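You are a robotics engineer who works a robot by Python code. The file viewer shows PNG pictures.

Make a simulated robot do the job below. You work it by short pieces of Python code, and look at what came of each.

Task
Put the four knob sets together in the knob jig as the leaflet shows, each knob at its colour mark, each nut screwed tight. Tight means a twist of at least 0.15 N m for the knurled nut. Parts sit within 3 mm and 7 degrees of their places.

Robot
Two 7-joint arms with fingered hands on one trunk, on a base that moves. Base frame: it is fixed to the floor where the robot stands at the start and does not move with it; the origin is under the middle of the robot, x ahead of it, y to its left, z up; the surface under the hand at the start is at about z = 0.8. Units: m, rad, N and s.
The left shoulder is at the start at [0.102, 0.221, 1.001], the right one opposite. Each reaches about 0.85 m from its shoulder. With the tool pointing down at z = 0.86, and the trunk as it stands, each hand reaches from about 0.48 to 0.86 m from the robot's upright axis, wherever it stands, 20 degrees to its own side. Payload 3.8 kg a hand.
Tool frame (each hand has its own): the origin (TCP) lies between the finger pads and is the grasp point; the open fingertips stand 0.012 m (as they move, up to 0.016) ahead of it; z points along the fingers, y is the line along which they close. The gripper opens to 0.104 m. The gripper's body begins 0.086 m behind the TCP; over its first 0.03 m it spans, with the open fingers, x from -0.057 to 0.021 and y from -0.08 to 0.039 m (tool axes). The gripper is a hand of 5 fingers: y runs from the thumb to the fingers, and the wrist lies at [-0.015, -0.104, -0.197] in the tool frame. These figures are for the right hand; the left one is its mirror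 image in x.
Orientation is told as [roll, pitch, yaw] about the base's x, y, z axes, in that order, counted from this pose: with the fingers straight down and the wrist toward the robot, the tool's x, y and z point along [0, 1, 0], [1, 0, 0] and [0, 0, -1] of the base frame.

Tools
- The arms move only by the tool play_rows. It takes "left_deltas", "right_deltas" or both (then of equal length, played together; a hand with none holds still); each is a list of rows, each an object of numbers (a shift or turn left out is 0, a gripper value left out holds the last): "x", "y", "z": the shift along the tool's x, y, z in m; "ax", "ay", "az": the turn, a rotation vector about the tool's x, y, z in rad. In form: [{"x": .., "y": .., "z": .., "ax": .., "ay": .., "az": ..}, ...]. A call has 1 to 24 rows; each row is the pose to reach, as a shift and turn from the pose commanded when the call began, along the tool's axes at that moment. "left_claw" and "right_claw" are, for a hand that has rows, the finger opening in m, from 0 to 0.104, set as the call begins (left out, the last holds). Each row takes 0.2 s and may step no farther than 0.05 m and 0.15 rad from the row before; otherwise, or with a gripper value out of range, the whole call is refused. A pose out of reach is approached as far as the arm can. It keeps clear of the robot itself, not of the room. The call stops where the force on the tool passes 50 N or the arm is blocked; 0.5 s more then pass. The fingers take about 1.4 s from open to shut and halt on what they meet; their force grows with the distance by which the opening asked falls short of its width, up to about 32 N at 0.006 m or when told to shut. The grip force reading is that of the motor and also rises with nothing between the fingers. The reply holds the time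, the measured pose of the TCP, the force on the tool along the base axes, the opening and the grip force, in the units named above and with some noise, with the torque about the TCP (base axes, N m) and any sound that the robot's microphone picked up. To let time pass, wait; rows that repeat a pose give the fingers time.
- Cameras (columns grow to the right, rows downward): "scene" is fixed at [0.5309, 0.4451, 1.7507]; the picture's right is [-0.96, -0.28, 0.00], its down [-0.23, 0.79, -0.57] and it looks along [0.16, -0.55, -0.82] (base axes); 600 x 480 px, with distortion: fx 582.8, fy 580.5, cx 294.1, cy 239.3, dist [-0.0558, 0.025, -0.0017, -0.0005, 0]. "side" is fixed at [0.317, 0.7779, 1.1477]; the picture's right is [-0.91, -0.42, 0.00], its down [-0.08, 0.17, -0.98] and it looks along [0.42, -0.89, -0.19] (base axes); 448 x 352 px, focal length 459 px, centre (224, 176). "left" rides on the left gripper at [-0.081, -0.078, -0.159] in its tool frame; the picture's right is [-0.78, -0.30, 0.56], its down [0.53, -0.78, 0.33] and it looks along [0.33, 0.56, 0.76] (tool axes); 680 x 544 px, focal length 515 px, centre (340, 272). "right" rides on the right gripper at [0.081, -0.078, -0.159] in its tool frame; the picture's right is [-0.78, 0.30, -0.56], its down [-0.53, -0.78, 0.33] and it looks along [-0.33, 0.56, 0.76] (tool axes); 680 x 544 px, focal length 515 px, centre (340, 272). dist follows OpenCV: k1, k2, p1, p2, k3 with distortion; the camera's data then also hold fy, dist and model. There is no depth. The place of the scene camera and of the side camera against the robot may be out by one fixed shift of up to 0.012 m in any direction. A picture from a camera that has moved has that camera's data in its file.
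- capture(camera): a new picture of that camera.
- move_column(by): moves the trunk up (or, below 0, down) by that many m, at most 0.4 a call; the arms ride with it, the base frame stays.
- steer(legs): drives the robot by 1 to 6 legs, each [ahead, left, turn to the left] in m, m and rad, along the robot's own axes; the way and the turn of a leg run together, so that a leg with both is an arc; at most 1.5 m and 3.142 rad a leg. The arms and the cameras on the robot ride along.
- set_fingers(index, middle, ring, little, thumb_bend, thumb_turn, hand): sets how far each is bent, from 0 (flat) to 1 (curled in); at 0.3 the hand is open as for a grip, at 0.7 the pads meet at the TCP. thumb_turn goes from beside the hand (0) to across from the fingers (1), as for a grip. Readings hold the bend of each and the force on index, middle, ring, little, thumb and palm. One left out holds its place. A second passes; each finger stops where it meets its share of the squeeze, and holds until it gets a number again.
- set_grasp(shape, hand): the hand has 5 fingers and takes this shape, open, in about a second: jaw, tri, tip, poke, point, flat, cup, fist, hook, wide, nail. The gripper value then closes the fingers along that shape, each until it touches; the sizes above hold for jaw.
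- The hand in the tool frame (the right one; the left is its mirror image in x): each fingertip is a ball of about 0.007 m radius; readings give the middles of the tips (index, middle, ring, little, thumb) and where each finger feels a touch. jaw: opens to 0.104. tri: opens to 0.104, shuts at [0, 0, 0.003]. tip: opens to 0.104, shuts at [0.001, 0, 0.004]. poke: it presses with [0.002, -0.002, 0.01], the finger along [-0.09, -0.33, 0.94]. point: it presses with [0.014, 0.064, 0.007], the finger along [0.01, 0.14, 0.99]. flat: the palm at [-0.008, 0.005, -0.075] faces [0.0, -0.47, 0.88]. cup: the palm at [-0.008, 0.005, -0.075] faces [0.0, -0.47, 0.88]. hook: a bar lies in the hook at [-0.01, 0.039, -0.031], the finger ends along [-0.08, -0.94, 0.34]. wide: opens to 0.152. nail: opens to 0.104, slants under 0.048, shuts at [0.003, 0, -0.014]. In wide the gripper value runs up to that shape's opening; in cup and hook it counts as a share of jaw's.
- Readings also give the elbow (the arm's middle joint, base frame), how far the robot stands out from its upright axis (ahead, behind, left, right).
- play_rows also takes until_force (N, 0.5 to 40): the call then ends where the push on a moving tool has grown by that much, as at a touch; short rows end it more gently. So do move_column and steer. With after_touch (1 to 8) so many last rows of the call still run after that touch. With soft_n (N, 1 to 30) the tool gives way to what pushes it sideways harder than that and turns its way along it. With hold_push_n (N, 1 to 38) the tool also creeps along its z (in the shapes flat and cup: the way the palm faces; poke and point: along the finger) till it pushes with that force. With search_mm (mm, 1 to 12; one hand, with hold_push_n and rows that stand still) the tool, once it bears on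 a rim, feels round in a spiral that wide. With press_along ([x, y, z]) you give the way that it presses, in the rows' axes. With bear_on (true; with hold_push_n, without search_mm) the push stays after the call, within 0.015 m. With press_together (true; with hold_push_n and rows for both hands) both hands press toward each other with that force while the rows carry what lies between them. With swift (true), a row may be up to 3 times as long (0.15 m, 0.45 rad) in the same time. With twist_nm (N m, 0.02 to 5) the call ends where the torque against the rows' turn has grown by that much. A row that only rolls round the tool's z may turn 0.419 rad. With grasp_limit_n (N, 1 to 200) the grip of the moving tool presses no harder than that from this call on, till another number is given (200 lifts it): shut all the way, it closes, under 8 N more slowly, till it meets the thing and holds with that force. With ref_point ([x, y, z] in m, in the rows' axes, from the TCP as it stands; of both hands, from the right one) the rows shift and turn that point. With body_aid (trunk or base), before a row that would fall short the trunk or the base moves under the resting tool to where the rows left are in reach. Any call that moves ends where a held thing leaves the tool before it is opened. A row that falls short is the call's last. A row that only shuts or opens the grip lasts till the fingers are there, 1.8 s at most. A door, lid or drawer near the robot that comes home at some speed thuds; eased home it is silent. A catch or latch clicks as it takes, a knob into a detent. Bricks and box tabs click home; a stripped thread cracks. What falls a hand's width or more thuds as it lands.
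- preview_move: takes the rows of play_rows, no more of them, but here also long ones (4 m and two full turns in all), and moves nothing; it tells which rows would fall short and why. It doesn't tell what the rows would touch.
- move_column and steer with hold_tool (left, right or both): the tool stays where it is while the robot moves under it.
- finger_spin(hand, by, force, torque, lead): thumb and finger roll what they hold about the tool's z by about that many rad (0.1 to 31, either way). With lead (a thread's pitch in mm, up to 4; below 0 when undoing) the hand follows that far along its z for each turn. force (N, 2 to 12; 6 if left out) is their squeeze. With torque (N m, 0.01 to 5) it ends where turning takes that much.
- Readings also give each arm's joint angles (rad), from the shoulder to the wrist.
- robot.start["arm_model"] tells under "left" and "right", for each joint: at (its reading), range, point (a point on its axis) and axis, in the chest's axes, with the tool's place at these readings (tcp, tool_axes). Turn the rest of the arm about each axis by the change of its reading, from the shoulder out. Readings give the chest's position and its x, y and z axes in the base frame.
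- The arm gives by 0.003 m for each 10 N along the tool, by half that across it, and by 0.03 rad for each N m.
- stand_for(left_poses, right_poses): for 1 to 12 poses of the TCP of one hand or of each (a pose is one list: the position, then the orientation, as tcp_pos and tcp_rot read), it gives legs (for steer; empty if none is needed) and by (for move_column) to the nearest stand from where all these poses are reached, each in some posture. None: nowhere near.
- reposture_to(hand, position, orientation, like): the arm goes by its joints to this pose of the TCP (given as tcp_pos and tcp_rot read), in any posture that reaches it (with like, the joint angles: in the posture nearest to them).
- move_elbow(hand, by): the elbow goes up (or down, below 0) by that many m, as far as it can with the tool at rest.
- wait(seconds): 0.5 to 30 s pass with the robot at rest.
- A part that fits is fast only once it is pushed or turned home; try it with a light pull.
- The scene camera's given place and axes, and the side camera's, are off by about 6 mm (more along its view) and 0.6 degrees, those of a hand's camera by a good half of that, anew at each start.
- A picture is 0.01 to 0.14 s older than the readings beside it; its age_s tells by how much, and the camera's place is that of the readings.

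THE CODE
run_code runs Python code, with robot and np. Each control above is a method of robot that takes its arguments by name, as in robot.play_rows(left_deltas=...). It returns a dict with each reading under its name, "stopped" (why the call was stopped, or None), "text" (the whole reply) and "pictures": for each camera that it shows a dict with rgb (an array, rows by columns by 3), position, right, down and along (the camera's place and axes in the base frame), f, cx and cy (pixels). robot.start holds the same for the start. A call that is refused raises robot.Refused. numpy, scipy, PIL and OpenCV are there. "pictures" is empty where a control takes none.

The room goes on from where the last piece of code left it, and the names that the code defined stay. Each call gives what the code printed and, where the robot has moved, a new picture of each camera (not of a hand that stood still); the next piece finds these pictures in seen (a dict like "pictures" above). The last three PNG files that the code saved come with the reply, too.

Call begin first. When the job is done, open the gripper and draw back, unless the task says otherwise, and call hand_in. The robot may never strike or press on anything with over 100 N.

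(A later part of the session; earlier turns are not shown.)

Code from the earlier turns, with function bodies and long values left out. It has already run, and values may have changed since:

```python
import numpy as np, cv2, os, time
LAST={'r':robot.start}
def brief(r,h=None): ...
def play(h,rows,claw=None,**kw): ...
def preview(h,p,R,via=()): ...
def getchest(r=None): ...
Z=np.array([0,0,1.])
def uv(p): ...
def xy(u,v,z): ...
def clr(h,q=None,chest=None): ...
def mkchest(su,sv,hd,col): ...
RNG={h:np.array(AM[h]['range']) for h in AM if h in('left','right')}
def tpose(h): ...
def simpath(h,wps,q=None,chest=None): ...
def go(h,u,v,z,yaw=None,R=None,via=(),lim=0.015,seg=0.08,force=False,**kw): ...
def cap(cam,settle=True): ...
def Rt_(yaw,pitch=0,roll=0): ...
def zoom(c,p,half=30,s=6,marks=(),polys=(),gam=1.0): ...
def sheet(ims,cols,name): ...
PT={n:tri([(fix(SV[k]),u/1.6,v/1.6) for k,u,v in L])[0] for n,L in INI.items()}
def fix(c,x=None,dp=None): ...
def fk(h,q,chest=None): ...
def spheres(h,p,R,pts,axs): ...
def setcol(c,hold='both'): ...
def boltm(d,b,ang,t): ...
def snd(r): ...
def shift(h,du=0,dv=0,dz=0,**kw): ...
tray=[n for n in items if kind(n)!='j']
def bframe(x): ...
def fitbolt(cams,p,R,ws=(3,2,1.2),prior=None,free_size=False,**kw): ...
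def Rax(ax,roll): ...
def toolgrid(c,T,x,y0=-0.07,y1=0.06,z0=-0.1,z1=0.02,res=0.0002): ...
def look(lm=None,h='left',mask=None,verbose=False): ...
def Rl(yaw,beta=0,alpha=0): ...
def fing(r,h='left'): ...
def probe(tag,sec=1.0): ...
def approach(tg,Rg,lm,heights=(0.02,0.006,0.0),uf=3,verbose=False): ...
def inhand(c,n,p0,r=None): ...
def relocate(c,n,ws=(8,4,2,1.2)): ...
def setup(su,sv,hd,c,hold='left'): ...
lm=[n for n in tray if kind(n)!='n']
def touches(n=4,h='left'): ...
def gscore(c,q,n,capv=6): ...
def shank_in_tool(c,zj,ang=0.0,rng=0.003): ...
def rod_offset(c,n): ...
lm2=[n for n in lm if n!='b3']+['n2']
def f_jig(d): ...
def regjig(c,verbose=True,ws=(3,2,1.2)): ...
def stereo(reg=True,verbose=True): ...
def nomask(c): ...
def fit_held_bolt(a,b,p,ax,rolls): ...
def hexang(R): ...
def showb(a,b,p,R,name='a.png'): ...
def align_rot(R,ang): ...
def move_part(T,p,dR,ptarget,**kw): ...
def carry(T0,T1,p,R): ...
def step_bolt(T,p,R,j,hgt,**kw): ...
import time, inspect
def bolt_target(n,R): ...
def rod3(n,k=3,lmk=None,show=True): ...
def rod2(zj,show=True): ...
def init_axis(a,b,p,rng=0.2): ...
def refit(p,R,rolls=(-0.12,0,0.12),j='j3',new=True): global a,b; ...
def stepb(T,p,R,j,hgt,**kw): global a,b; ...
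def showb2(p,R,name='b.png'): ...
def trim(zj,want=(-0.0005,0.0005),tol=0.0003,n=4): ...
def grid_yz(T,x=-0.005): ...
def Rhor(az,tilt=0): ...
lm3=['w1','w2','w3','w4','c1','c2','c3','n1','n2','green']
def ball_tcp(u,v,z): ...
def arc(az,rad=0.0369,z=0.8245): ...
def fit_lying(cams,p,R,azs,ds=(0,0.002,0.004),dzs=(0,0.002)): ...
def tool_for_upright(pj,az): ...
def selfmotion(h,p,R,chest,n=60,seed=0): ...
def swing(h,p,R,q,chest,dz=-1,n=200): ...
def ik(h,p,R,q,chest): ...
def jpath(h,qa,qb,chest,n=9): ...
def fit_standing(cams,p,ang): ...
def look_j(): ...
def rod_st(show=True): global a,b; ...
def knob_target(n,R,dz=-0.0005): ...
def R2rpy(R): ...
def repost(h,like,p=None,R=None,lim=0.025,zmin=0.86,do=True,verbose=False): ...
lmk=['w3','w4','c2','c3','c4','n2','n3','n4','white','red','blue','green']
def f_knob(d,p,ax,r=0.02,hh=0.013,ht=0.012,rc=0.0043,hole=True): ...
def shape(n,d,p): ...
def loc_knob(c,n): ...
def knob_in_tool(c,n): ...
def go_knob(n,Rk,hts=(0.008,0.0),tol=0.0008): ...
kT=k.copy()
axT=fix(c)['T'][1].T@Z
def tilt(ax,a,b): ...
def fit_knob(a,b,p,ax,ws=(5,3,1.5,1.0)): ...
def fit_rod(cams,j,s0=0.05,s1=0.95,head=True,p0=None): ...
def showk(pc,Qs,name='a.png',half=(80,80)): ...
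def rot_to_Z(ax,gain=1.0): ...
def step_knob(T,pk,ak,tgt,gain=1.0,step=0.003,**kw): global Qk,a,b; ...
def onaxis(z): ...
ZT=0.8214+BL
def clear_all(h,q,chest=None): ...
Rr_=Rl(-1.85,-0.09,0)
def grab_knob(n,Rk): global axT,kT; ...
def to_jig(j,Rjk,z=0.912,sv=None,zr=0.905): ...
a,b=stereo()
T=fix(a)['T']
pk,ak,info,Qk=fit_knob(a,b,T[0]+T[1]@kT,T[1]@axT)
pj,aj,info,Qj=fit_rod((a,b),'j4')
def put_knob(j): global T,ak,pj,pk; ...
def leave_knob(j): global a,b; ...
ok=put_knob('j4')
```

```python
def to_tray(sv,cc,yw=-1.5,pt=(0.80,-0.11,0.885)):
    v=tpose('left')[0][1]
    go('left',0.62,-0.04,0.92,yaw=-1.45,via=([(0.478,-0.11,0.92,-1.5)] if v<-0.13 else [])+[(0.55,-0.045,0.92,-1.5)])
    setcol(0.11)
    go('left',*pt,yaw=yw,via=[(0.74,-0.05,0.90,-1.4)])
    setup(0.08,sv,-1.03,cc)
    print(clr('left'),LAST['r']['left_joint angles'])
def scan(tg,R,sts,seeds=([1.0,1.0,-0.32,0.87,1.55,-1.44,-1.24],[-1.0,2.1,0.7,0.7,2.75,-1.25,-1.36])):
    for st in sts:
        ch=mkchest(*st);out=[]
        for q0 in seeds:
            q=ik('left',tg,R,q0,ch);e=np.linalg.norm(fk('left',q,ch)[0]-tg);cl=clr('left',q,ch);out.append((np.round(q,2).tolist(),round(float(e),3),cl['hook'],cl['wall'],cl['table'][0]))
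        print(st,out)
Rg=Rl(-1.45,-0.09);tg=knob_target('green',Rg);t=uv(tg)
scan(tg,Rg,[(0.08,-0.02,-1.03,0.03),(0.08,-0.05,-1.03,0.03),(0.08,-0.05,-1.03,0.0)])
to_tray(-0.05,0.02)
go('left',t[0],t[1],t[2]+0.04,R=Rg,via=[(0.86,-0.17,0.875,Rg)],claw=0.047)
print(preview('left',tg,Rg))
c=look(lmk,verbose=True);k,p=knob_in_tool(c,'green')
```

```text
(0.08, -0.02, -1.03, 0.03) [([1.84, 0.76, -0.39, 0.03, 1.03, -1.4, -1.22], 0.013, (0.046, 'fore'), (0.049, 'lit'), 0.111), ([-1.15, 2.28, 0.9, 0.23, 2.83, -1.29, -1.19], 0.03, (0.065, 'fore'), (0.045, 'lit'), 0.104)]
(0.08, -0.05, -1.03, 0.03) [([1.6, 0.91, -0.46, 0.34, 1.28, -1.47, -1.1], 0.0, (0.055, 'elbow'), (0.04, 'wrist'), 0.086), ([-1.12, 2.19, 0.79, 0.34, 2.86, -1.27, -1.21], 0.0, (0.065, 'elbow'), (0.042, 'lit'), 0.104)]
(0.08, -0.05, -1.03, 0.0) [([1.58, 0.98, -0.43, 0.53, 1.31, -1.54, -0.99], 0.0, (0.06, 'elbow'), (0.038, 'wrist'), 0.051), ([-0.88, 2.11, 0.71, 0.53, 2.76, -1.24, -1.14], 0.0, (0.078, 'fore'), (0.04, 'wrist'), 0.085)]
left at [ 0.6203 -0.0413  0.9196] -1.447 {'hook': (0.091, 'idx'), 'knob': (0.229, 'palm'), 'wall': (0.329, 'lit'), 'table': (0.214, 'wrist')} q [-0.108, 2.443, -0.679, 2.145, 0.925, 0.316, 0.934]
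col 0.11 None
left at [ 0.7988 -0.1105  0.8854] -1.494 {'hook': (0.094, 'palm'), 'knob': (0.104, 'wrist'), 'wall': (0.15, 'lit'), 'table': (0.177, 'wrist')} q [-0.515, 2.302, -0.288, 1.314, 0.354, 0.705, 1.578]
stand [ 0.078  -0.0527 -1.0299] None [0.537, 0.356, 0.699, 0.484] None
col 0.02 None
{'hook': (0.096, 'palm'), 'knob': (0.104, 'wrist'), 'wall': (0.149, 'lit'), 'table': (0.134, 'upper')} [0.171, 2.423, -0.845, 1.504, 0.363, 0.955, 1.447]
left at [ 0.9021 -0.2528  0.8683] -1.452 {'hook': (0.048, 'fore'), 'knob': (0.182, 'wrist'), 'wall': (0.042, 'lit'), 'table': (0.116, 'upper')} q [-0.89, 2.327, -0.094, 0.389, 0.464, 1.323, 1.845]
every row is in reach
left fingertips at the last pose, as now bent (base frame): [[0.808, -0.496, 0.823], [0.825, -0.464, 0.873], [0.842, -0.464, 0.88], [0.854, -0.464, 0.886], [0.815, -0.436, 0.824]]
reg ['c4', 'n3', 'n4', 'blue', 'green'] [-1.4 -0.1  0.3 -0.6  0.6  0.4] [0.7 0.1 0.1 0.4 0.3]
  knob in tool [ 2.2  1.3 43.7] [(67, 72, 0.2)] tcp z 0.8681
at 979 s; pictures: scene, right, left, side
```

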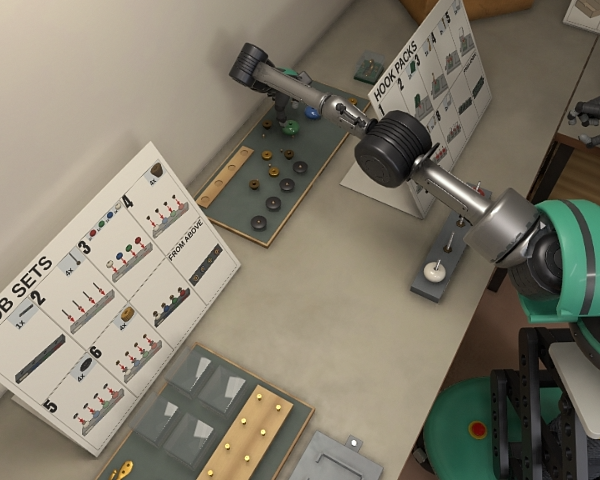

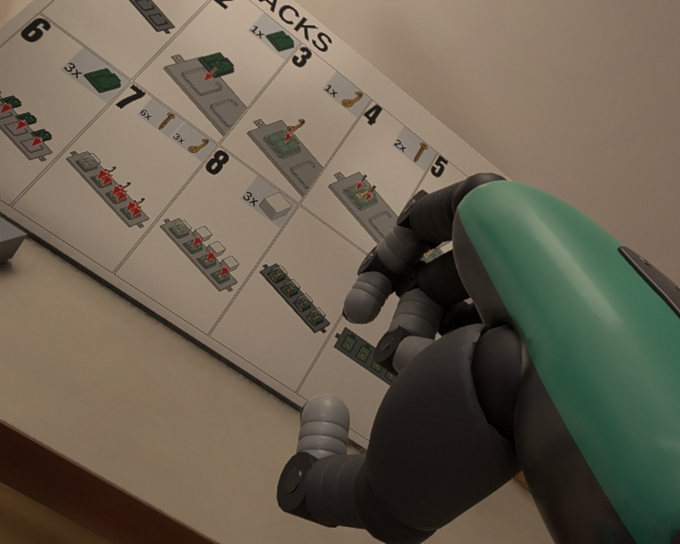

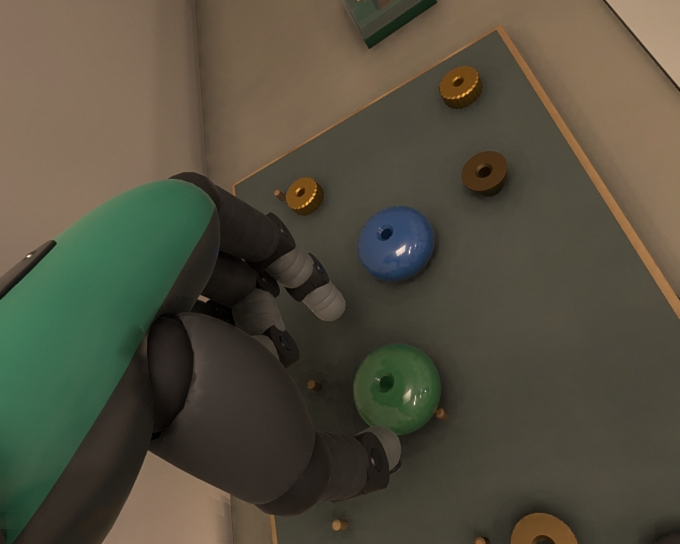

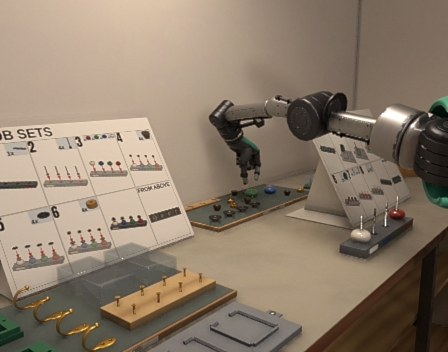

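```python
ok=grab_knob('green',Rg);print(ok,LAST['r']['left_joint angles'])
```

```text
knob in tool [ 2.1  1.3 43.7] [(67, 72, 0.19)] tcp z 0.8681
  knob in tool [ 0.8  0.6 22.8] [(64, 72, 0.22)] tcp z 0.8479
  knob in tool [ 0.5 -0.4  8.3] [(70, 72, 0.33)] tcp z 0.8332
  knob in tool [-1.6  0.1  3.4] [(71, 72, 0.36)] tcp z 0.8276
  knob in tool [-0.5  0.6  3. ] [(71, 72, 0.32)] tcp z 0.8276
{'hook': (0.044, 'fore'), 'knob': (0.184, 'wrist'), 'wall': (0.043, 'lit'), 'table': (0.108, 'upper')}
left t 987.7 p [0.8117, -0.4666, 0.8274] rot [-0.089, -0.003, -1.697] F [-0.3, 0.1, 0.1] M [-0.01, 0.0, 0.01] w 0.0354 gf 4.9 stop None
  touch [[0.1, 20.2, 4.0], [-1.2, -19.0, 3.4]] ff 4.2 4.2 w 0.0354 tips [[0.2, 25.3, 4.7], [0.6, -25.1, 3.3]] F [-0.05  0.01  0.07] z 0.8274
  knob in tool [-0.6  0.8  2.7] [(67, 72, 0.38)] tcp z 0.8274
  touch [[0.4, 20.3, 4.4], [-1.4, -19.2, 2.6]] ff 4.3 4.2 w 0.0353 tips [[0.2, 25.3, 4.7], [0.6, -25.1, 3.3]] F [ 0.19 -0.22 -0.66] z 0.8681
True [-0.855, 2.328, -0.098, 0.433, 0.443, 1.3, 1.843]
at 992 s; pictures: scene, left, side, a.png
```

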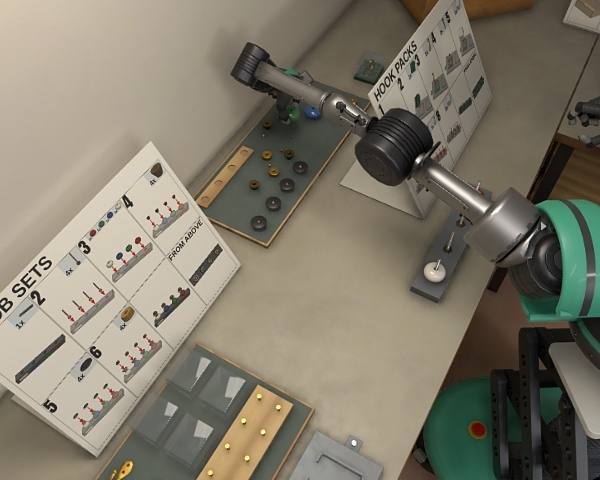

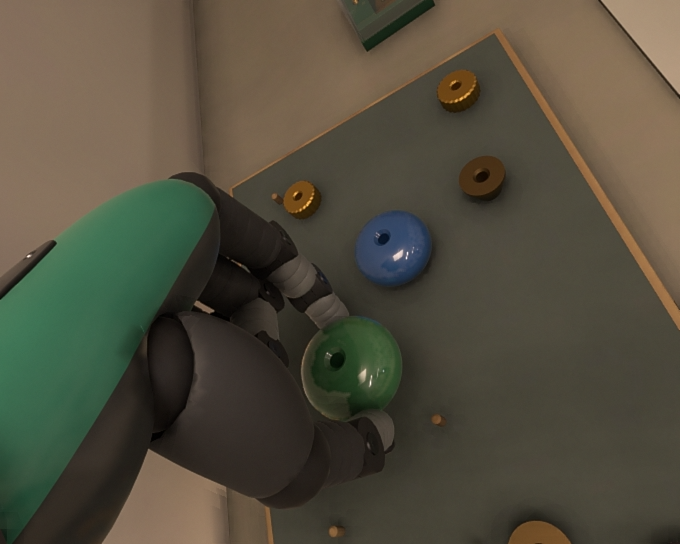

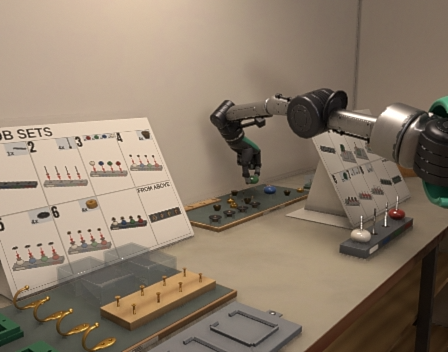

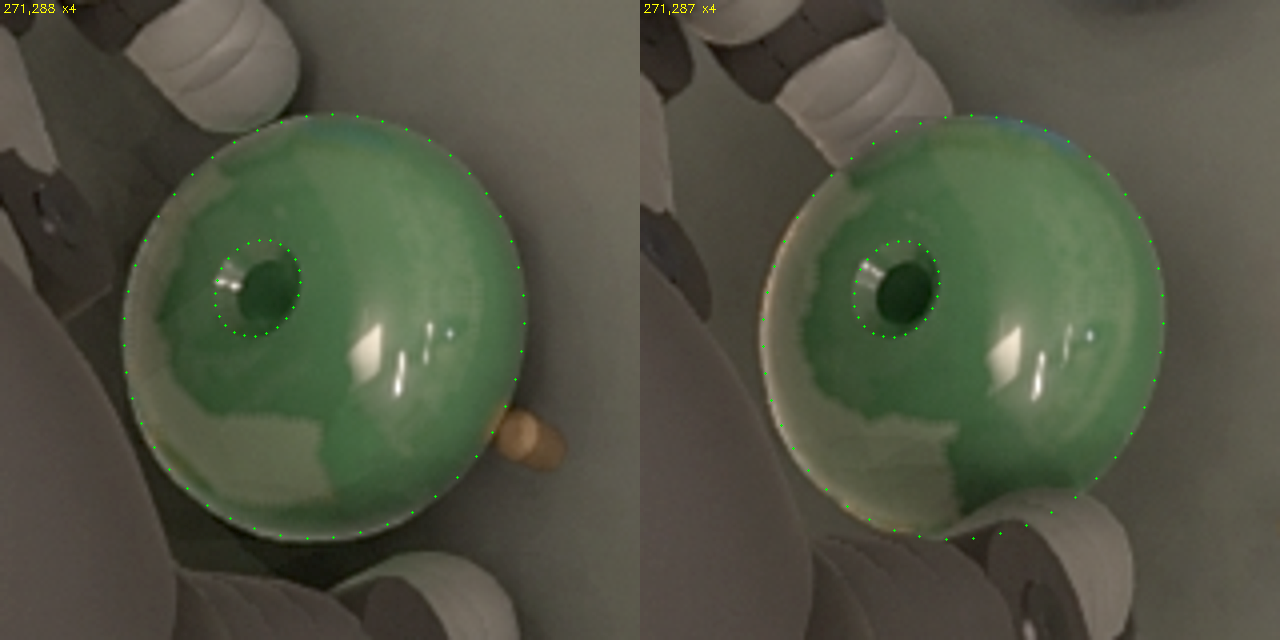

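```python
go('left',0.80,-0.11,0.885,R=Rl(-1.5,-0.09),via=[(0.86,-0.17,0.875,Rg)])
to_jig('j3',Rl(-1.55,-0.09))
def prep_knob(j):
    global a,b,T,pk,ak,Qk,pj,aj,Qj
    a,b=stereo();T=fix(a)['T']
    pk,ak,info,Qk=fit_knob(a,b,T[0]+T[1]@kT,T[1]@axT);print('knob',uv(pk),uv(ak),info,T[1].T@(pk-T[0]))
    pj,aj,info,Qj=fit_rod((a,b),j);print('rod',uv(pj),uv(aj),info)
    showk(pk-Z*0.02,(Qk,Qj));print(preview('left',T[0]+(onaxis(0.833)-pk),T[1])[:200])
prep_knob('j3')
```

```text
left at [ 0.8018 -0.1104  0.886 ] -1.501 {'hook': (0.102, 'idx'), 'knob': (0.088, 'wrist'), 'wall': (0.138, 'wrist'), 'table': (0.133, 'upper')} q [0.166, 2.337, -0.782, 1.396, 0.25, 1.059, 1.578]
col 0.14 None
stand [ 0.0804  0.0792 -1.0289] None [0.593, 0.367, 0.652, 0.471] None
col 0.18 None
left at [ 0.4748 -0.1899  0.9109] -1.555 {'hook': (0.077, 'lit'), 'knob': (0.379, 'wrist'), 'wall': (0.409, 'elbow'), 'table': (0.169, 'wrist')} q [-0.602, 2.431, 0.138, 2.155, 0.456, -0.101, 1.696]
  touch [[1.9, 18.7, 4.0], [-0.9, -18.8, 2.7]] ff 3.8 3.9 w 0.0338 tips [[0.0, 23.6, 3.9], [-0.3, -25.1, 3.5]] F [-0.11  0.18 -0.53] z 0.9109
right at [ 0.3541 -0.2768  0.9043] 0.151 {'hook': (0.197, 'tip'), 'knob': (0.566, 'tip'), 'wall': (0.638, 'tip'), 'table': (0.21, 'wrist')} q [0.443, 0.656, -0.831, 1.843, 1.876, -0.393, -1.192]
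  reg left [ 0.2 -0.3  0.   0.7 -0.4 -0.4] [(68, 172, 0.27)]
  reg right [ 1.5  0.3 -0.5  0.4  0.3 -0.1] [(95, 172, 0.27)]
knob [ 0.4754 -0.1904  0.9077] [ 0.0244 -0.0345  0.9991] [(64, 72, 0.31), (41, 48, 0.24)] [0.0005 0.0007 0.0033]
rod [ 0.4737 -0.1897  0.8214] [0.0033 0.0028 1.    ] [(51, 58, 0.16), (53, 58, 0.3)]
every row is in reach
left fingertips at the last pose, as now bent (base frame): [[0.409, -0.322, 0.832], [0.429, -0.299, 0.892], [0.446, -0.301, 0.897], [0.458, -0.303, 0.901], [0.42, -0.275, 0.833]
at 1012 s; pictures: scene, right, left, side, a.png
```

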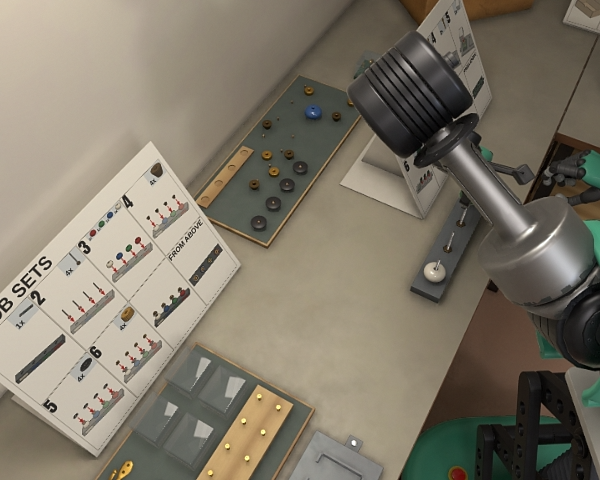

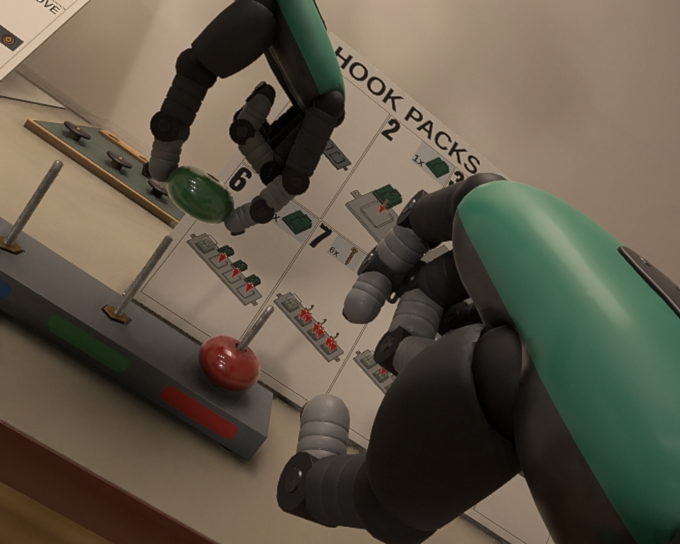

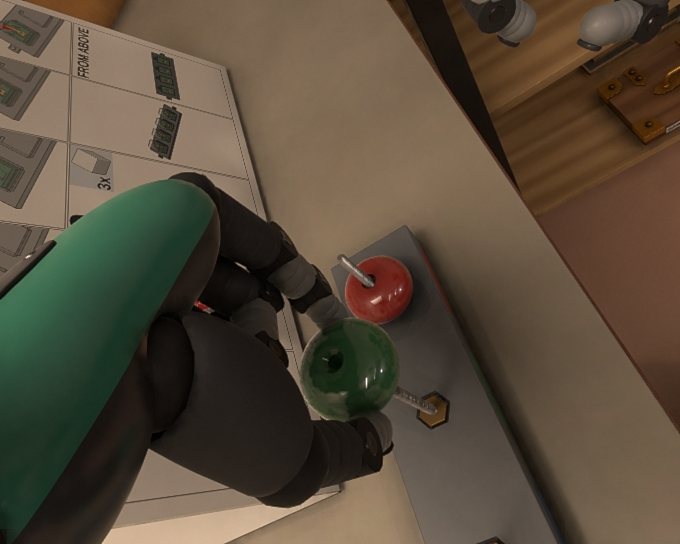

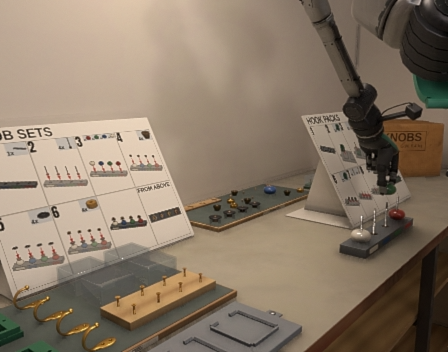

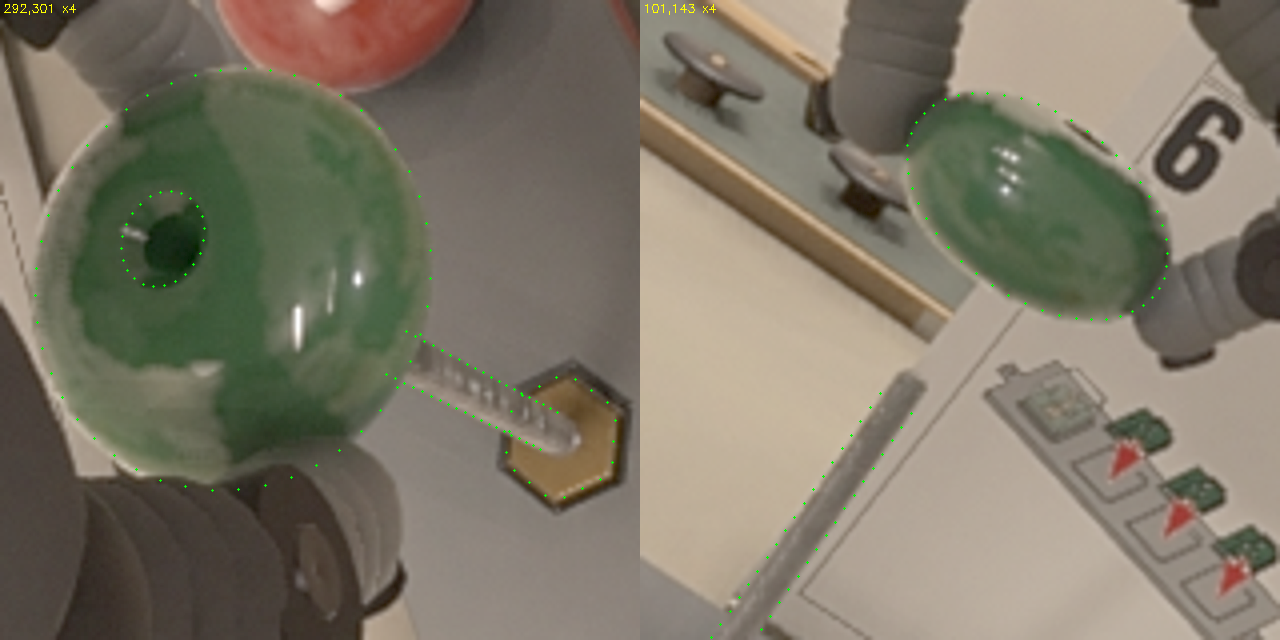

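```python
def leave_knob(j):
    global a,b
    r=play('left',[{}]*3,claw=0.046);snd(r)
    r=shift('left',du=0.001,dz=0.03,step=0.005,until_force=2)
    r=shift('left',dz=0.05,step=0.01,until_force=2)
    a,b=stereo(verbose=False);pk,ak,info,Qk=fit_knob(a,b,onaxis(0.8335),Z);print(np.round(uv(pk-PT[j])*1000,1),uv(ak),info)
    showk(pk+Z*0.01,(Qk,),'b.png')
ok=put_knob('j3');showk(pk,(Qk,));print(ok,LAST['r']['left_joint angles'])
if ok:leave_knob('j3')
for yw in (-1.3,-1.5):
    Rg=Rl(yw,-0.09);tg=knob_target('blue',Rg);print(yw)
    scan(tg,Rg,[(0.08,-0.05,-1.03,-0.02),(0.08,-0.08,-1.03,0.0),(0.09,-0.11,-1.03,0.0),(0.08,-0.11,-1.03,0.03)])
```

```text
every row is in reach
left fingertips at the last pose, as n
  F [-0.9, -0.1, -0.6] knob-target [1.2 0.1 0.4] z 0.8923 axis [0.016 0.017] [(63, 72, 0.19), (40, 48, 0.28)] in tool [0.4 0.8 3.2]
  F [0.2, 1.3, -0.6] knob-target [-0.5 -0.3 -0.9] z 0.891 axis [0.004 0.009] [(61, 72, 0.22), (40, 48, 0.42)] in tool [0.6 1.  3.6]
  F [-0.3, 0.3, -0.6] knob-target [ 1.9 -0.4  0.3] z 0.8802 axis [ 0.006 -0.001] [(59, 72, 0.23), (46, 48, 0.26)] in tool [0.3 0.5 2.9]
  F [0.8, -0.5, -0.8] knob-target [-1.3  0.9  0. ] z 0.866 axis [0.014 0.001] [(61, 72, 0.27), (44, 48, 0.4)] in tool [0.5 0.9 3.3]
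  F [0.5, 0.2, -0.1] knob-target [ 1.5  0.  -0.8] z 0.8502 axis [0.007 0.012] [(62, 72, 0.27), (43, 48, 0.2)] in tool [0.5 0.8 3.6]
  F [-0.3, 1.0, -1.0] knob-target [-0.5 -0.9  0.9] z 0.8389 axis [ 0.009 -0.016] [(59, 72, 0.3), (26, 48, 0.39)] in tool [0.5 0.6 3.6]
  F [0.7, 0.1, 0.2] knob-target [-1.2  1.   1. ] z 0.834 axis [0.035 0.006] [(61, 72, 0.35), (45, 48, 0.39)] in tool [0.3 0.8 3. ]
True [-0.946, 2.276, 0.328, 2.075, 0.23, -0.253, 1.7]
[-0.7  1.3 13.4] [-0.0134 -0.0001  0.9999] [(70, 72, 0.36), (41, 48, 0.26)]
-1.3
(0.08, -0.05, -1.03, -0.02) [([1.51, 0.96, -0.43, 0.8, 1.28, -1.45, -0.62], 0.0, (0.034, 'fore'), (0.06, 'lit'), 0.013), ([-0.66, 2.13, 0.61, 0.8, 2.62, -1.02, -0.8], 0.0, (0.045, 'fore'), (0.06, 'lit'), 0.075)]
(0.08, -0.08, -1.03, 0.0) [([1.37, 1.02, -0.39, 0.85, 1.34, -1.42, -0.65], 0.0, (0.032, 'fore'), (0.06, 'lit'), 0.024), ([-0.67, 2.06, 0.6, 0.86, 2.61, -0.99, -0.84], 0.0, (0.043, 'fore'), (0.06, 'lit'), 0.094)]
(0.09, -0.11, -1.03, 0.0) [([1.19, 1.13, -0.31, 1.01, 1.44, -1.41, -0.61], 0.0, (0.04, 'fore'), (0.06, 'lit'), 0.018), ([-0.51, 1.93, 0.53, 1.01, 2.48, -0.98, -0.79], 0.0, (0.05, 'fore'), (0.06, 'lit'), 0.091)]
(0.08, -0.11, -1.03, 0.03) [([1.21, 1.05, -0.35, 0.86, 1.4, -1.37, -0.7], 0.0, (0.028, 'fore'), (0.06, 'lit'), 0.045), ([-0.77, 2.01, 0.6, 0.86, 2.64, -0.95, -0.92], 0.0, (0.036, 'fore'), (0.06, 'lit'), 0.117)]
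-1.5
(0.08, -0.05, -1.03, -0.02) [([1.71, 0.86, -0.48, 0.5, 1.25, -1.54, -0.94], 0.0, (0.017, 'fore'), (0.05, 'wrist'), 0.035), ([-0.86, 2.23, 0.73, 0.5, 2.77, -1.25, -1.08], 0.0, (0.03, 'fore'), (0.052, 'wrist'), 0.067)]
(0.08, -0.08, -1.03, 0.0) [([1.56, 0.93, -0.44, 0.59, 1.31, -1.53, -0.95], 0.0, (0.016, 'fore'), (0.05, 'wrist'), 0.046), ([-0.87, 2.16, 0.71, 0.59, 2.76, -1.2, -1.11], 0.0, (0.029, 'fore'), (0.053, 'wrist'), 0.088)]
(0.09, -0.11, -1.03, 0.0) [([1.36, 1.05, -0.36, 0.81, 1.42, -1.54, -0.88], 0.0, (0.027, 'elbow'), (0.048, 'wrist'), 0.027), ([-0.69, 2.01, 0.64, 0.81, 2.64, -1.15, -1.07], 0.0, (0.043, 'fore'), (0.052, 'wrist'), 0.089)]
(0.08, -0.11, -1.03, 0.03) [([1.42, 0.96, -0.41, 0.59, 1.36, -1.49, -1.0], 0.0, (0.012, 'fore'), (0.051, 'wrist'), 0.065), ([-0.97, 2.11, 0.71, 0.6, 2.8, -1.17, -1.18], 0.0, (0.021, 'fore'), (0.054, 'wrist'), 0.114)]
at 1035 s; pictures: scene, left, side, a.png, b.png
```

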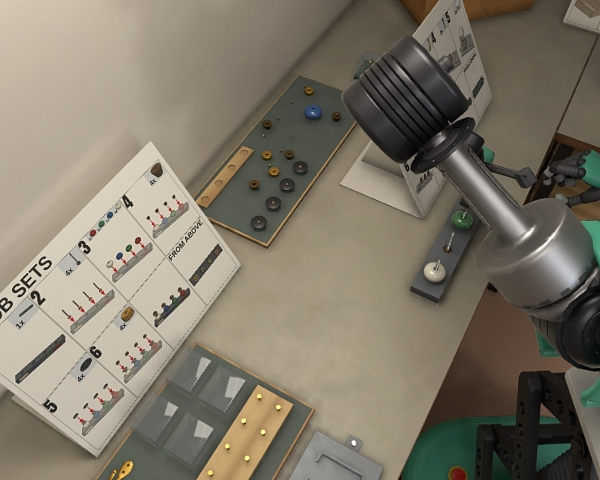

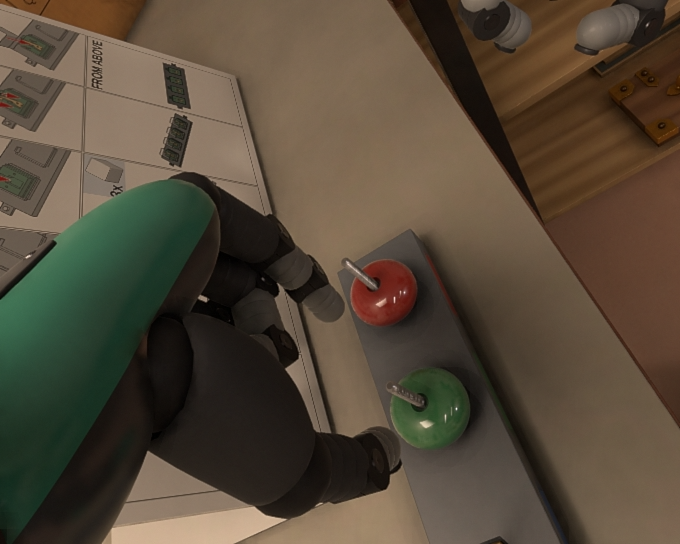

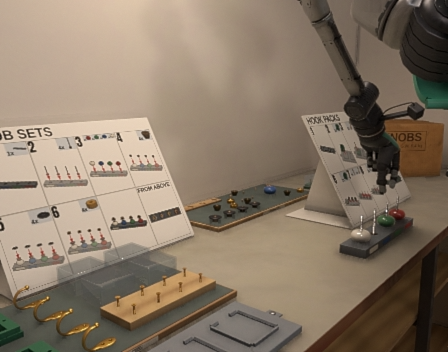

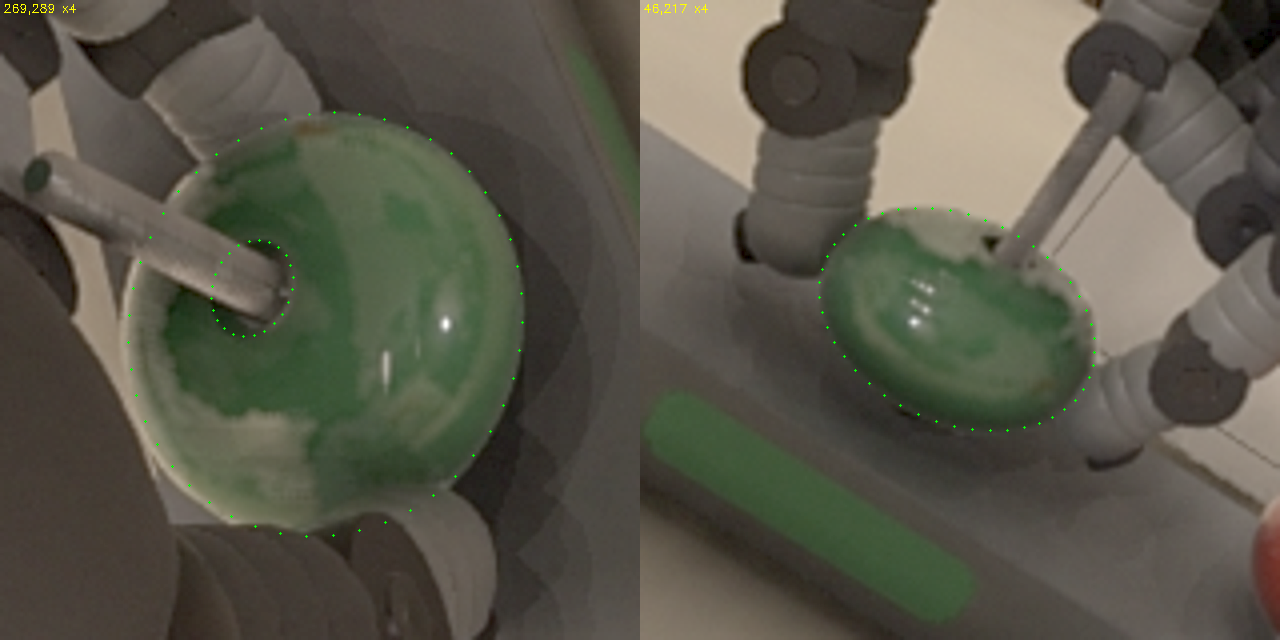

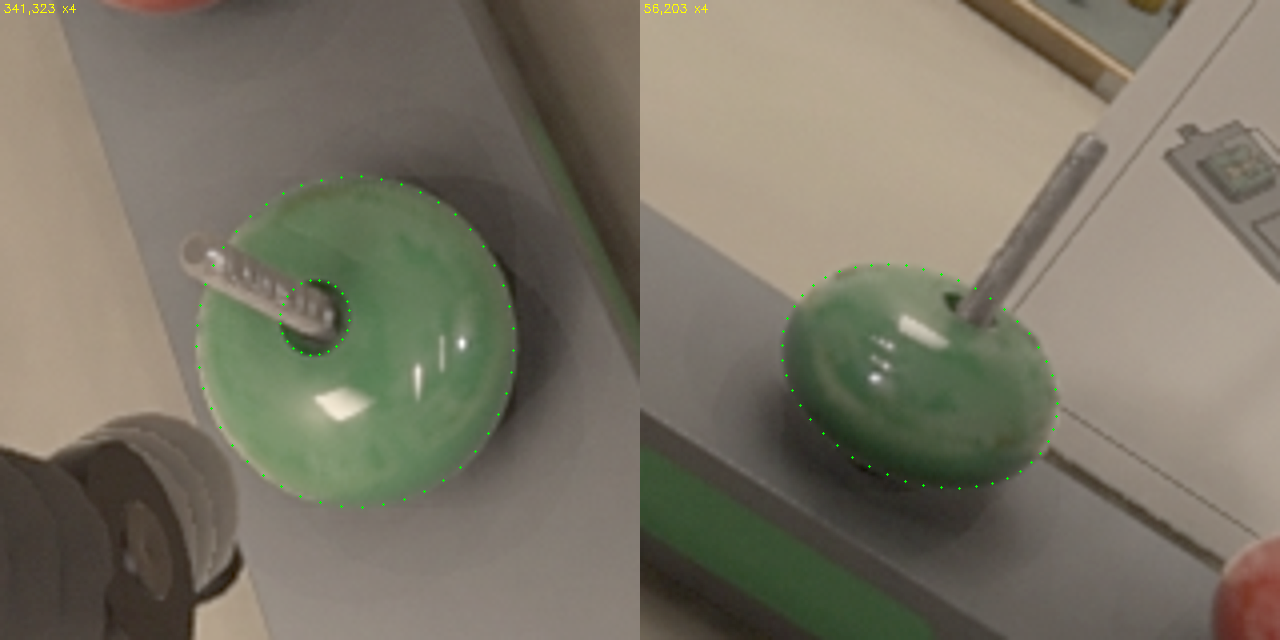

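```python
t0=time.time()
def best_stand(p,yaw,Rfn,sts,seeds):
    out=[]
    for st in sts:
        ch=mkchest(*st)
        for q0 in seeds:
            q=ik('left',p,Rfn(yaw),q0,ch);e=np.linalg.norm(fk('left',q,ch)[0]-p)
            if e>0.001:continue
            cl=clr('left',q,ch);jm=np.minimum(q-RNG['left'][:,0],RNG['left'][:,1]-q).min()
            out.append((min(cl['hook'][0],cl['wall'][0]+0.015,cl['table'][0]),st,np.round(q,2).tolist(),round(jm,2),cl['hook'],cl['wall']))
    out.sort(key=lambda o:-o[0]);return out
seeds=[[1.0,1.0,-0.32,0.87,1.55,-1.44,-1.24],[-1.0,2.1,0.7,0.7,2.75,-1.25,-1.36],[0.2,2.2,-0.8,1.2,0.3,1.0,1.5],[1.2,1.5,-0.8,1.0,2.0,-0.8,-0.8],[-0.5,1.9,0.0,1.0,-0.3,0.8,2.0]]
sts=[(0.08,sv,hd,cc) for sv in (-0.12,-0.18) for hd in (-0.7,-1.03,-1.4) for cc in (0.12,0.2,0.27)]
for n,yws in (('blue',(-0.8,-1.2)),('n4',(-1.6,-1.9)),('n3',(-0.3,-0.7))):
    for yw in yws:
        o=best_stand(PT[n]+Z*0.002,yw,lambda y:Rl(y,0),sts,seeds);print(n,yw)
        for k in o[:4]:print('   ',k)
print(time.time()-t0)
```

```text
blue -0.8
    (0.027, (0.08, -0.18, -1.4, 0.2), [-0.19, 1.74, -0.86, 1.11, 0.29, 0.24, 1.93], np.float64(0.83), (0.027, 'fore'), (0.07, 'lit'))
    (0.025, (0.08, -0.12, -1.4, 0.2), [-0.84, 1.78, -0.19, 1.03, 0.06, 0.22, 2.24], np.float64(0.31), (0.025, 'fore'), (0.07, 'lit'))
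    (0.022, (0.08, -0.12, -1.4, 0.12), [-0.17, 2.04, -0.88, 1.28, 0.51, 0.29, 1.95], np.float64(0.52), (0.022, 'fore'), (0.07, 'lit'))
    (0.022, (0.08, -0.18, -1.4, 0.12), [0.11, 2.03, -1.17, 1.33, -2.57, -0.33, -1.36], np.float64(0.29), (0.022, 'fore'), (0.07, 'lit'))
blue -1.2
    (0.029, (0.08, -0.12, -1.4, 0.12), [-0.31, 1.96, -0.8, 1.05, 0.58, 0.67, 1.59], np.float64(0.61), (0.029, 'fore'), (0.066, 'lit'))
    (0.027, (0.08, -0.12, -1.4, 0.12), [-0.04, 1.87, -0.86, 1.05, 0.23, 0.62, 1.76], np.float64(0.69), (0.027, 'fore'), (0.066, 'lit'))
    (0.027, (0.08, -0.18, -1.4, 0.12), [0.28, 1.9, -1.23, 1.09, 0.3, 0.67, 1.63], np.float64(0.67), (0.027, 'fore'), (0.066, 'lit'))
    (0.027, (0.08, -0.18, -1.4, 0.2), [0.96, 1.58, -1.83, 0.82, 0.01, 0.63, 1.72], np.float64(0.73), (0.027, 'fore'), (0.066, 'lit'))
n4 -1.6
    (0.016, (0.08, -0.12, -1.4, 0.12), [-0.35, 1.87, -0.42, 1.05, 0.07, 0.76, 1.62], np.float64(0.7), (0.016, 'cam'), (0.126, 'wrist'))
    (0.016, (0.08, -0.18, -1.4, 0.12), [0.05, 1.89, -0.87, 1.15, 0.16, 0.78, 1.49], np.float64(0.68), (0.016, 'cam'), (0.127, 'wrist'))
    (0.016, (0.08, -0.18, -1.4, 0.12), [-0.02, 1.91, -0.85, 1.15, 0.23, 0.78, 1.45], np.float64(0.66), (0.016, 'cam'), (0.126, 'wrist'))
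    (0.009, (0.08, -0.18, -1.4, 0.2), [0.4, 1.48, -1.0, 0.86, 2.75, -0.78, -1.46], np.float64(0.11), (0.009, 'fore'), (0.125, 'wrist'))
n4 -1.9
    (0.019, (0.08, -0.18, -1.4, 0.12), [-0.37, 1.84, -0.52, 0.91, 0.17, 1.07, 1.28], np.float64(0.73), (0.019, 'fore'), (0.097, 'wrist'))
    (0.011, (0.08, -0.18, -1.4, 0.12), [-0.1, 1.74, -0.56, 0.91, -0.11, 1.07, 1.39], np.float64(0.82), (0.011, 'fore'), (0.096, 'wrist'))
    (0.01, (0.08, -0.18, -1.4, 0.2), [1.33, 1.21, -2.56, 0.45, 0.38, 1.16, 1.22], np.float64(0.01), (0.01, 'fore'), (0.096, 'wrist'))
    (0.01, (0.08, -0.18, -1.4, 0.2), [1.32, 1.22, -2.54, 0.45, 0.36, 1.16, 1.22], np.float64(0.03), (0.01, 'fore'), (0.096, 'wrist'))
n3 -0.3
    (0.02, (0.08, -0.18, -1.4, 0.12), [-0.5, 2.07, -0.64, 1.13, 2.64, -0.21, 0.33], np.float64(0.23), (0.02, 'fore'), (0.036, 'lit'))
    (0.02, (0.08, -0.18, -1.4, 0.12), [-0.55, 2.1, -0.65, 1.13, 2.86, -0.2, 0.17], np.float64(0.0), (0.02, 'fore'), (0.036, 'lit'))
    (0.016, (0.08, -0.18, -1.4, 0.2), [1.66, 1.34, -2.56, 0.81, -1.32, 0.35, -2.39], np.float64(0.0), (0.016, 'fore'), (0.036, 'lit'))
    (0.012, (0.08, -0.12, -1.4, 0.12), [-0.77, 2.14, -0.41, 0.98, 2.67, -0.29, 0.41], np.float64(0.19), (0.012, 'fore'), (0.036, 'lit'))
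n3 -0.7
    (0.027, (0.08, -0.18, -1.4, 0.12), [-0.52, 2.0, -0.66, 1.0, 0.5, 0.39, 2.15], np.float64(0.56), (0.027, 'fore'), (0.025, 'lit'))
    (0.021, (0.08, -0.18, -1.4, 0.12), [-0.23, 1.86, -0.65, 1.0, -0.2, 0.36, 2.57], np.float64(0.43), (0.021, 'fore'), (0.025, 'lit'))
    (0.018, (0.08, -0.12, -1.4, 0.12), [-0.86, 2.11, -0.48, 0.87, 0.61, 0.43, 2.26], np.float64(0.29), (0.018, 'fore'), (0.025, 'lit'))
    (0.014, (0.08, -0.12, -1.4, 0.12), [-0.95, 2.2, -0.61, 0.87, 0.95, 0.49, 2.11], np.float64(0.2), (0.014, 'fore'), (0.025, 'lit'))
17.515088319778442
at 1035 s; pictures: none, as the robot has not moved
```

```python
Rg=Rl(-1.25,-0.09);tg=knob_target('blue',Rg);t=uv(tg)
go('right',0.33,-0.16,0.92,R=Rt_(0.15,-0.8))
to_tray(-0.09,0.0,yw=-1.4,pt=(0.83,-0.13,0.885))
print(simpath('left',[(xy(0.88,-0.2,0.872),Rg),(tg+Z*0.04,Rg),(tg,Rg)]))
go('left',t[0],t[1],t[2]+0.04,R=Rg,via=[(0.88,-0.2,0.872,Rg)],claw=0.047,seg=0.05)
print(preview('left',tg,Rg)[:40],simpath('left',[(tg,Rg)]))
c=look(lmk,verbose=True);k,p=knob_in_tool(c,'blue')
```

```text
right at [ 0.3316 -0.1579  0.9216] 0.142 {'hook': (0.226, 'tip'), 'knob': (0.522, 'tip'), 'wall': (0.66, 'tip'), 'table': (0.238, 'wrist')} q [0.23, 0.7, -0.899, 2.19, 1.023, -0.26, -0.483]
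left at [ 0.62   -0.0398  0.9221] -1.453 {'hook': (0.092, 'idx'), 'knob': (0.229, 'palm'), 'wall': (0.329, 'lit'), 'table': (0.212, 'wrist')} q [-0.056, 2.255, -0.602, 2.11, 0.257, 0.168, 1.524]
col 0.11 None
left at [ 0.8299 -0.1287  0.8862] -1.407 {'hook': (0.093, 'cam'), 'knob': (0.1, 'wrist'), 'wall': (0.118, 'lit'), 'table': (0.177, 'wrist')} q [-0.698, 2.314, -0.106, 1.124, 0.279, 0.703, 1.765]
stand [ 0.0844 -0.089  -1.0239] None [0.473, 0.36, 0.722, 0.439] None
col 0.081 None
{'hook': (0.092, 'cam'), 'knob': (0.104, 'wrist'), 'wall': (0.118, 'lit'), 'table': (0.178, 'wrist')} [-0.024, 2.182, -0.703, 1.353, 0.213, 0.827, 1.546]
(array([-1.0939,  2.3585,  0.0622,  0.6386,  0.4241,  0.8834,  1.9288]), {'hook': (0.008, 'fore'), 'knob': (0.107, 'wrist'), 'wall': (0.06, 'lit'), 'table': (0.115, 'wrist')}, np.float64(1.6384833969273272e-06))
left at [ 0.8815 -0.3228  0.8682] -1.253 {'hook': (0.035, 'fore'), 'knob': (0.253, 'wrist'), 'wall': (0.062, 'lit'), 'table': (0.157, 'wrist')} q [-0.934, 2.356, -0.005, 0.728, 0.372, 0.892, 1.963]
every row is in reach
left fingertips at (array([-1.0931,  2.3575,  0.0657,  0.64  ,  0.419 ,  0.8821,  1.9304]), {'hook': (0.008, 'fore'), 'knob': (0.252, 'wrist'), 'wall': (0.06, 'lit'), 'table': (0.115, 'wrist')}, np.float64(1.1303482295484464e-06))
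reg ['c4', 'n4', 'blue'] [ 0.2 -0.1 -0.2  0.   0.1  0.3] [0.2 0.  0.7]
  knob in tool [ 3.1  1.  42.8] [(67, 72, 0.22)] tcp z 0.8679
at 1054 s; pictures: scene, right, left, side
```

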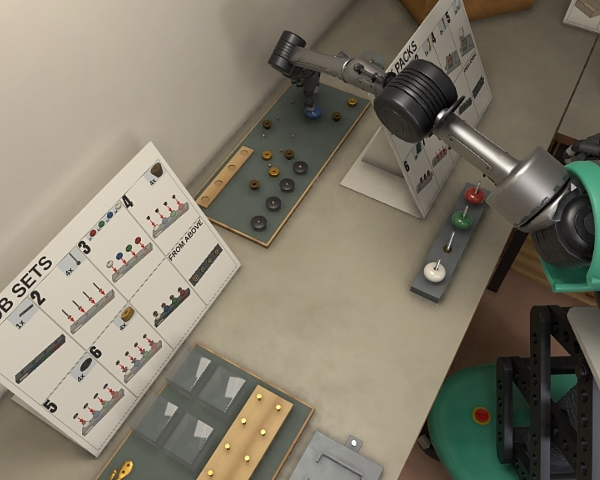

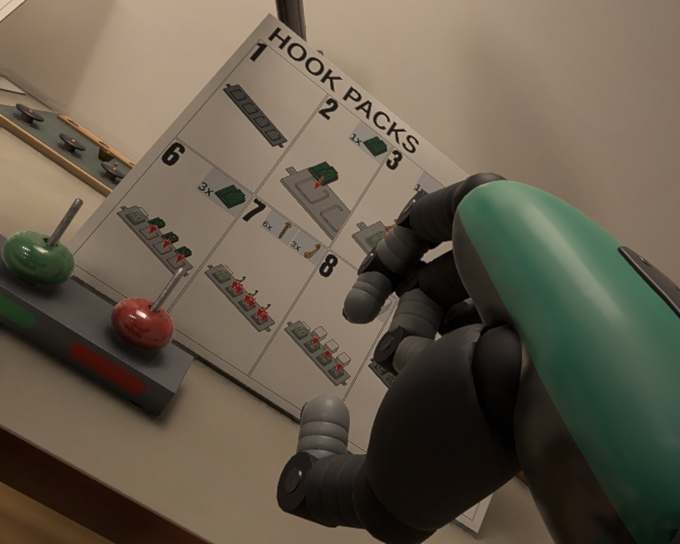

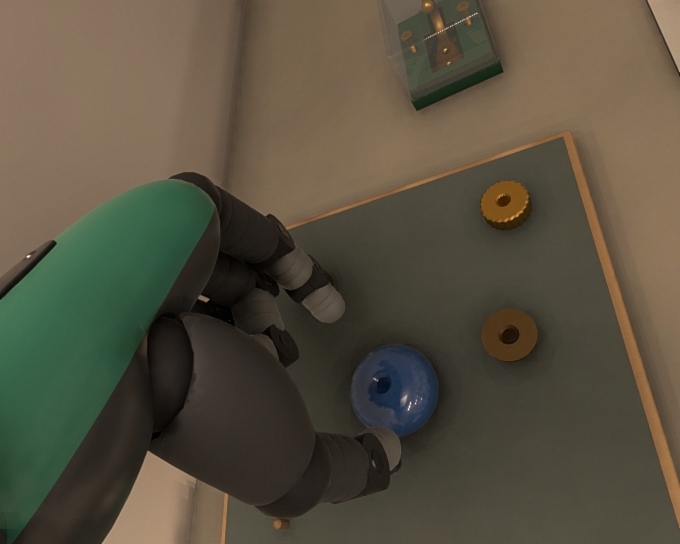

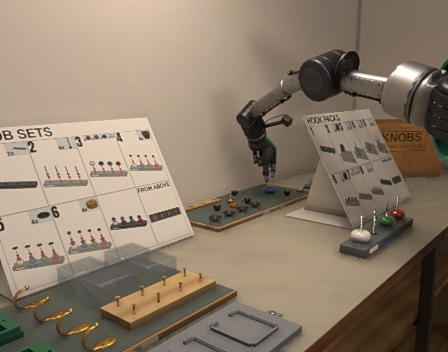

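```python
qn=np.array(LAST['r']['left_joint angles']);print(LAST['r']['right_joint angles'],uv(np.array(LAST['r']['right_elbow'])))
for yw in (-1.25,-1.0):
  print(yw)
  scan(tg,Rl(yw,-0.09),[(0.084,sv,-1.024,cc) for sv in (-0.04,-0.089,-0.13) for cc in (0.0,0.04,0.081)],seeds=[qn])
D,nm,pp,R_,pts=clear_all('left',ik('left',tg,Rg,qn,getchest()));C,rr,_=spheres('left',*fk('left',ik('left',tg,Rg,qn,getchest())))
for i in range(11,22):print(nm[i],np.round(uv(C[i]),3),rr[i],round(D[0][i],3))
```

```text
[0.239, 0.571, -0.681, 2.499, 0.759, -0.646, -0.197] [-0.1752 -0.3619  0.8434]
-1.25
(0.084, -0.04, -1.024, 0.0) [([-0.63, 2.43, -0.08, 0.81, 0.31, 0.91, 2.08], 0.0, (0.013, 'fore'), (0.06, 'lit'), 0.104)]
(0.084, -0.04, -1.024, 0.04) [([-0.88, 2.43, -0.0, 0.68, 0.38, 0.9, 2.04], 0.0, (0.011, 'fore'), (0.06, 'lit'), 0.116)]
(0.084, -0.04, -1.024, 0.081) [([-1.15, 2.47, 0.07, 0.43, 0.48, 0.95, 2.03], 0.031, (0.008, 'fore'), (0.055, 'lit'), 0.139)]
(0.084, -0.089, -1.024, 0.0) [([-0.48, 2.34, -0.16, 0.96, 0.25, 0.88, 2.02], 0.0, (0.012, 'fore'), (0.06, 'lit'), 0.105)]
(0.084, -0.089, -1.024, 0.04) [([-0.71, 2.34, -0.07, 0.86, 0.33, 0.86, 1.96], 0.0, (0.013, 'fore'), (0.06, 'lit'), 0.115)]
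(0.084, -0.089, -1.024, 0.081) [([-1.0, 2.35, 0.04, 0.7, 0.4, 0.87, 1.93], 0.0, (0.011, 'fore'), (0.06, 'lit'), 0.115)]
(0.084, -0.13, -1.024, 0.0) [([-0.35, 2.27, -0.24, 1.04, 0.21, 0.88, 1.97], 0.0, (0.01, 'fore'), (0.06, 'lit'), 0.105)]
(0.084, -0.13, -1.024, 0.04) [([-0.59, 2.26, -0.15, 0.96, 0.28, 0.85, 1.91], 0.0, (0.014, 'fore'), (0.06, 'lit'), 0.115)]
(0.084, -0.13, -1.024, 0.081) [([-0.87, 2.27, -0.02, 0.83, 0.36, 0.84, 1.86], 0.0, (0.015, 'fore'), (0.06, 'lit'), 0.115)]
-1.0
(0.084, -0.04, -1.024, 0.0) [([-0.5, 2.48, -0.19, 1.03, 0.28, 0.67, 2.31], 0.0, (0.01, 'fore'), (0.061, 'lit'), 0.105)]
(0.084, -0.04, -1.024, 0.04) [([-0.72, 2.47, -0.12, 0.94, 0.36, 0.64, 2.25], 0.0, (0.012, 'fore'), (0.061, 'lit'), 0.117)]
(0.084, -0.04, -1.024, 0.081) [([-0.97, 2.48, -0.04, 0.79, 0.43, 0.64, 2.22], 0.0, (0.011, 'fore'), (0.061, 'lit'), 0.117)]
(0.084, -0.089, -1.024, 0.0) [([-0.35, 2.39, -0.26, 1.15, 0.23, 0.65, 2.25], 0.0, (0.01, 'fore'), (0.061, 'lit'), 0.105)]
(0.084, -0.089, -1.024, 0.04) [([-0.57, 2.38, -0.19, 1.07, 0.31, 0.61, 2.18], 0.0, (0.015, 'fore'), (0.061, 'lit'), 0.116)]
(0.084, -0.089, -1.024, 0.081) [([-0.83, 2.37, -0.08, 0.95, 0.39, 0.6, 2.13], 0.0, (0.017, 'fore'), (0.061, 'lit'), 0.116)]
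(0.084, -0.13, -1.024, 0.0) [([-0.23, 2.33, -0.35, 1.22, 0.19, 0.65, 2.2], 0.0, (0.009, 'fore'), (0.061, 'lit'), 0.105)]
(0.084, -0.13, -1.024, 0.04) [([-0.45, 2.31, -0.26, 1.15, 0.27, 0.61, 2.13], 0.0, (0.015, 'fore'), (0.061, 'lit'), 0.116)]
(0.084, -0.13, -1.024, 0.081) [([-0.71, 2.29, -0.14, 1.05, 0.35, 0.58, 2.06], 0.0, (0.019, 'fore'), (0.061, 'lit'), 0.116)]
wrist [ 0.879 -0.23   1.034] 0.045 0.141
wrist [ 0.881 -0.198  1.01 ] 0.045 0.142
fore [ 0.692 -0.136  1.113] 0.04 0.016
fore [ 0.724 -0.149  1.098] 0.04 0.008
fore [ 0.755 -0.162  1.083] 0.04 0.025
fore [ 0.786 -0.175  1.068] 0.04 0.054
fore [ 0.818 -0.188  1.053] 0.04 0.085
fore [ 0.849 -0.201  1.037] 0.04 0.116
fore [ 0.641 -0.119  1.122] 0.045 0.045
elbow [ 0.59  -0.102  1.13 ] 0.068 0.07
upper [ 0.519 -0.084  1.123] 0.055 0.142
at 1054 s; pictures: none, as the robot has not moved
```

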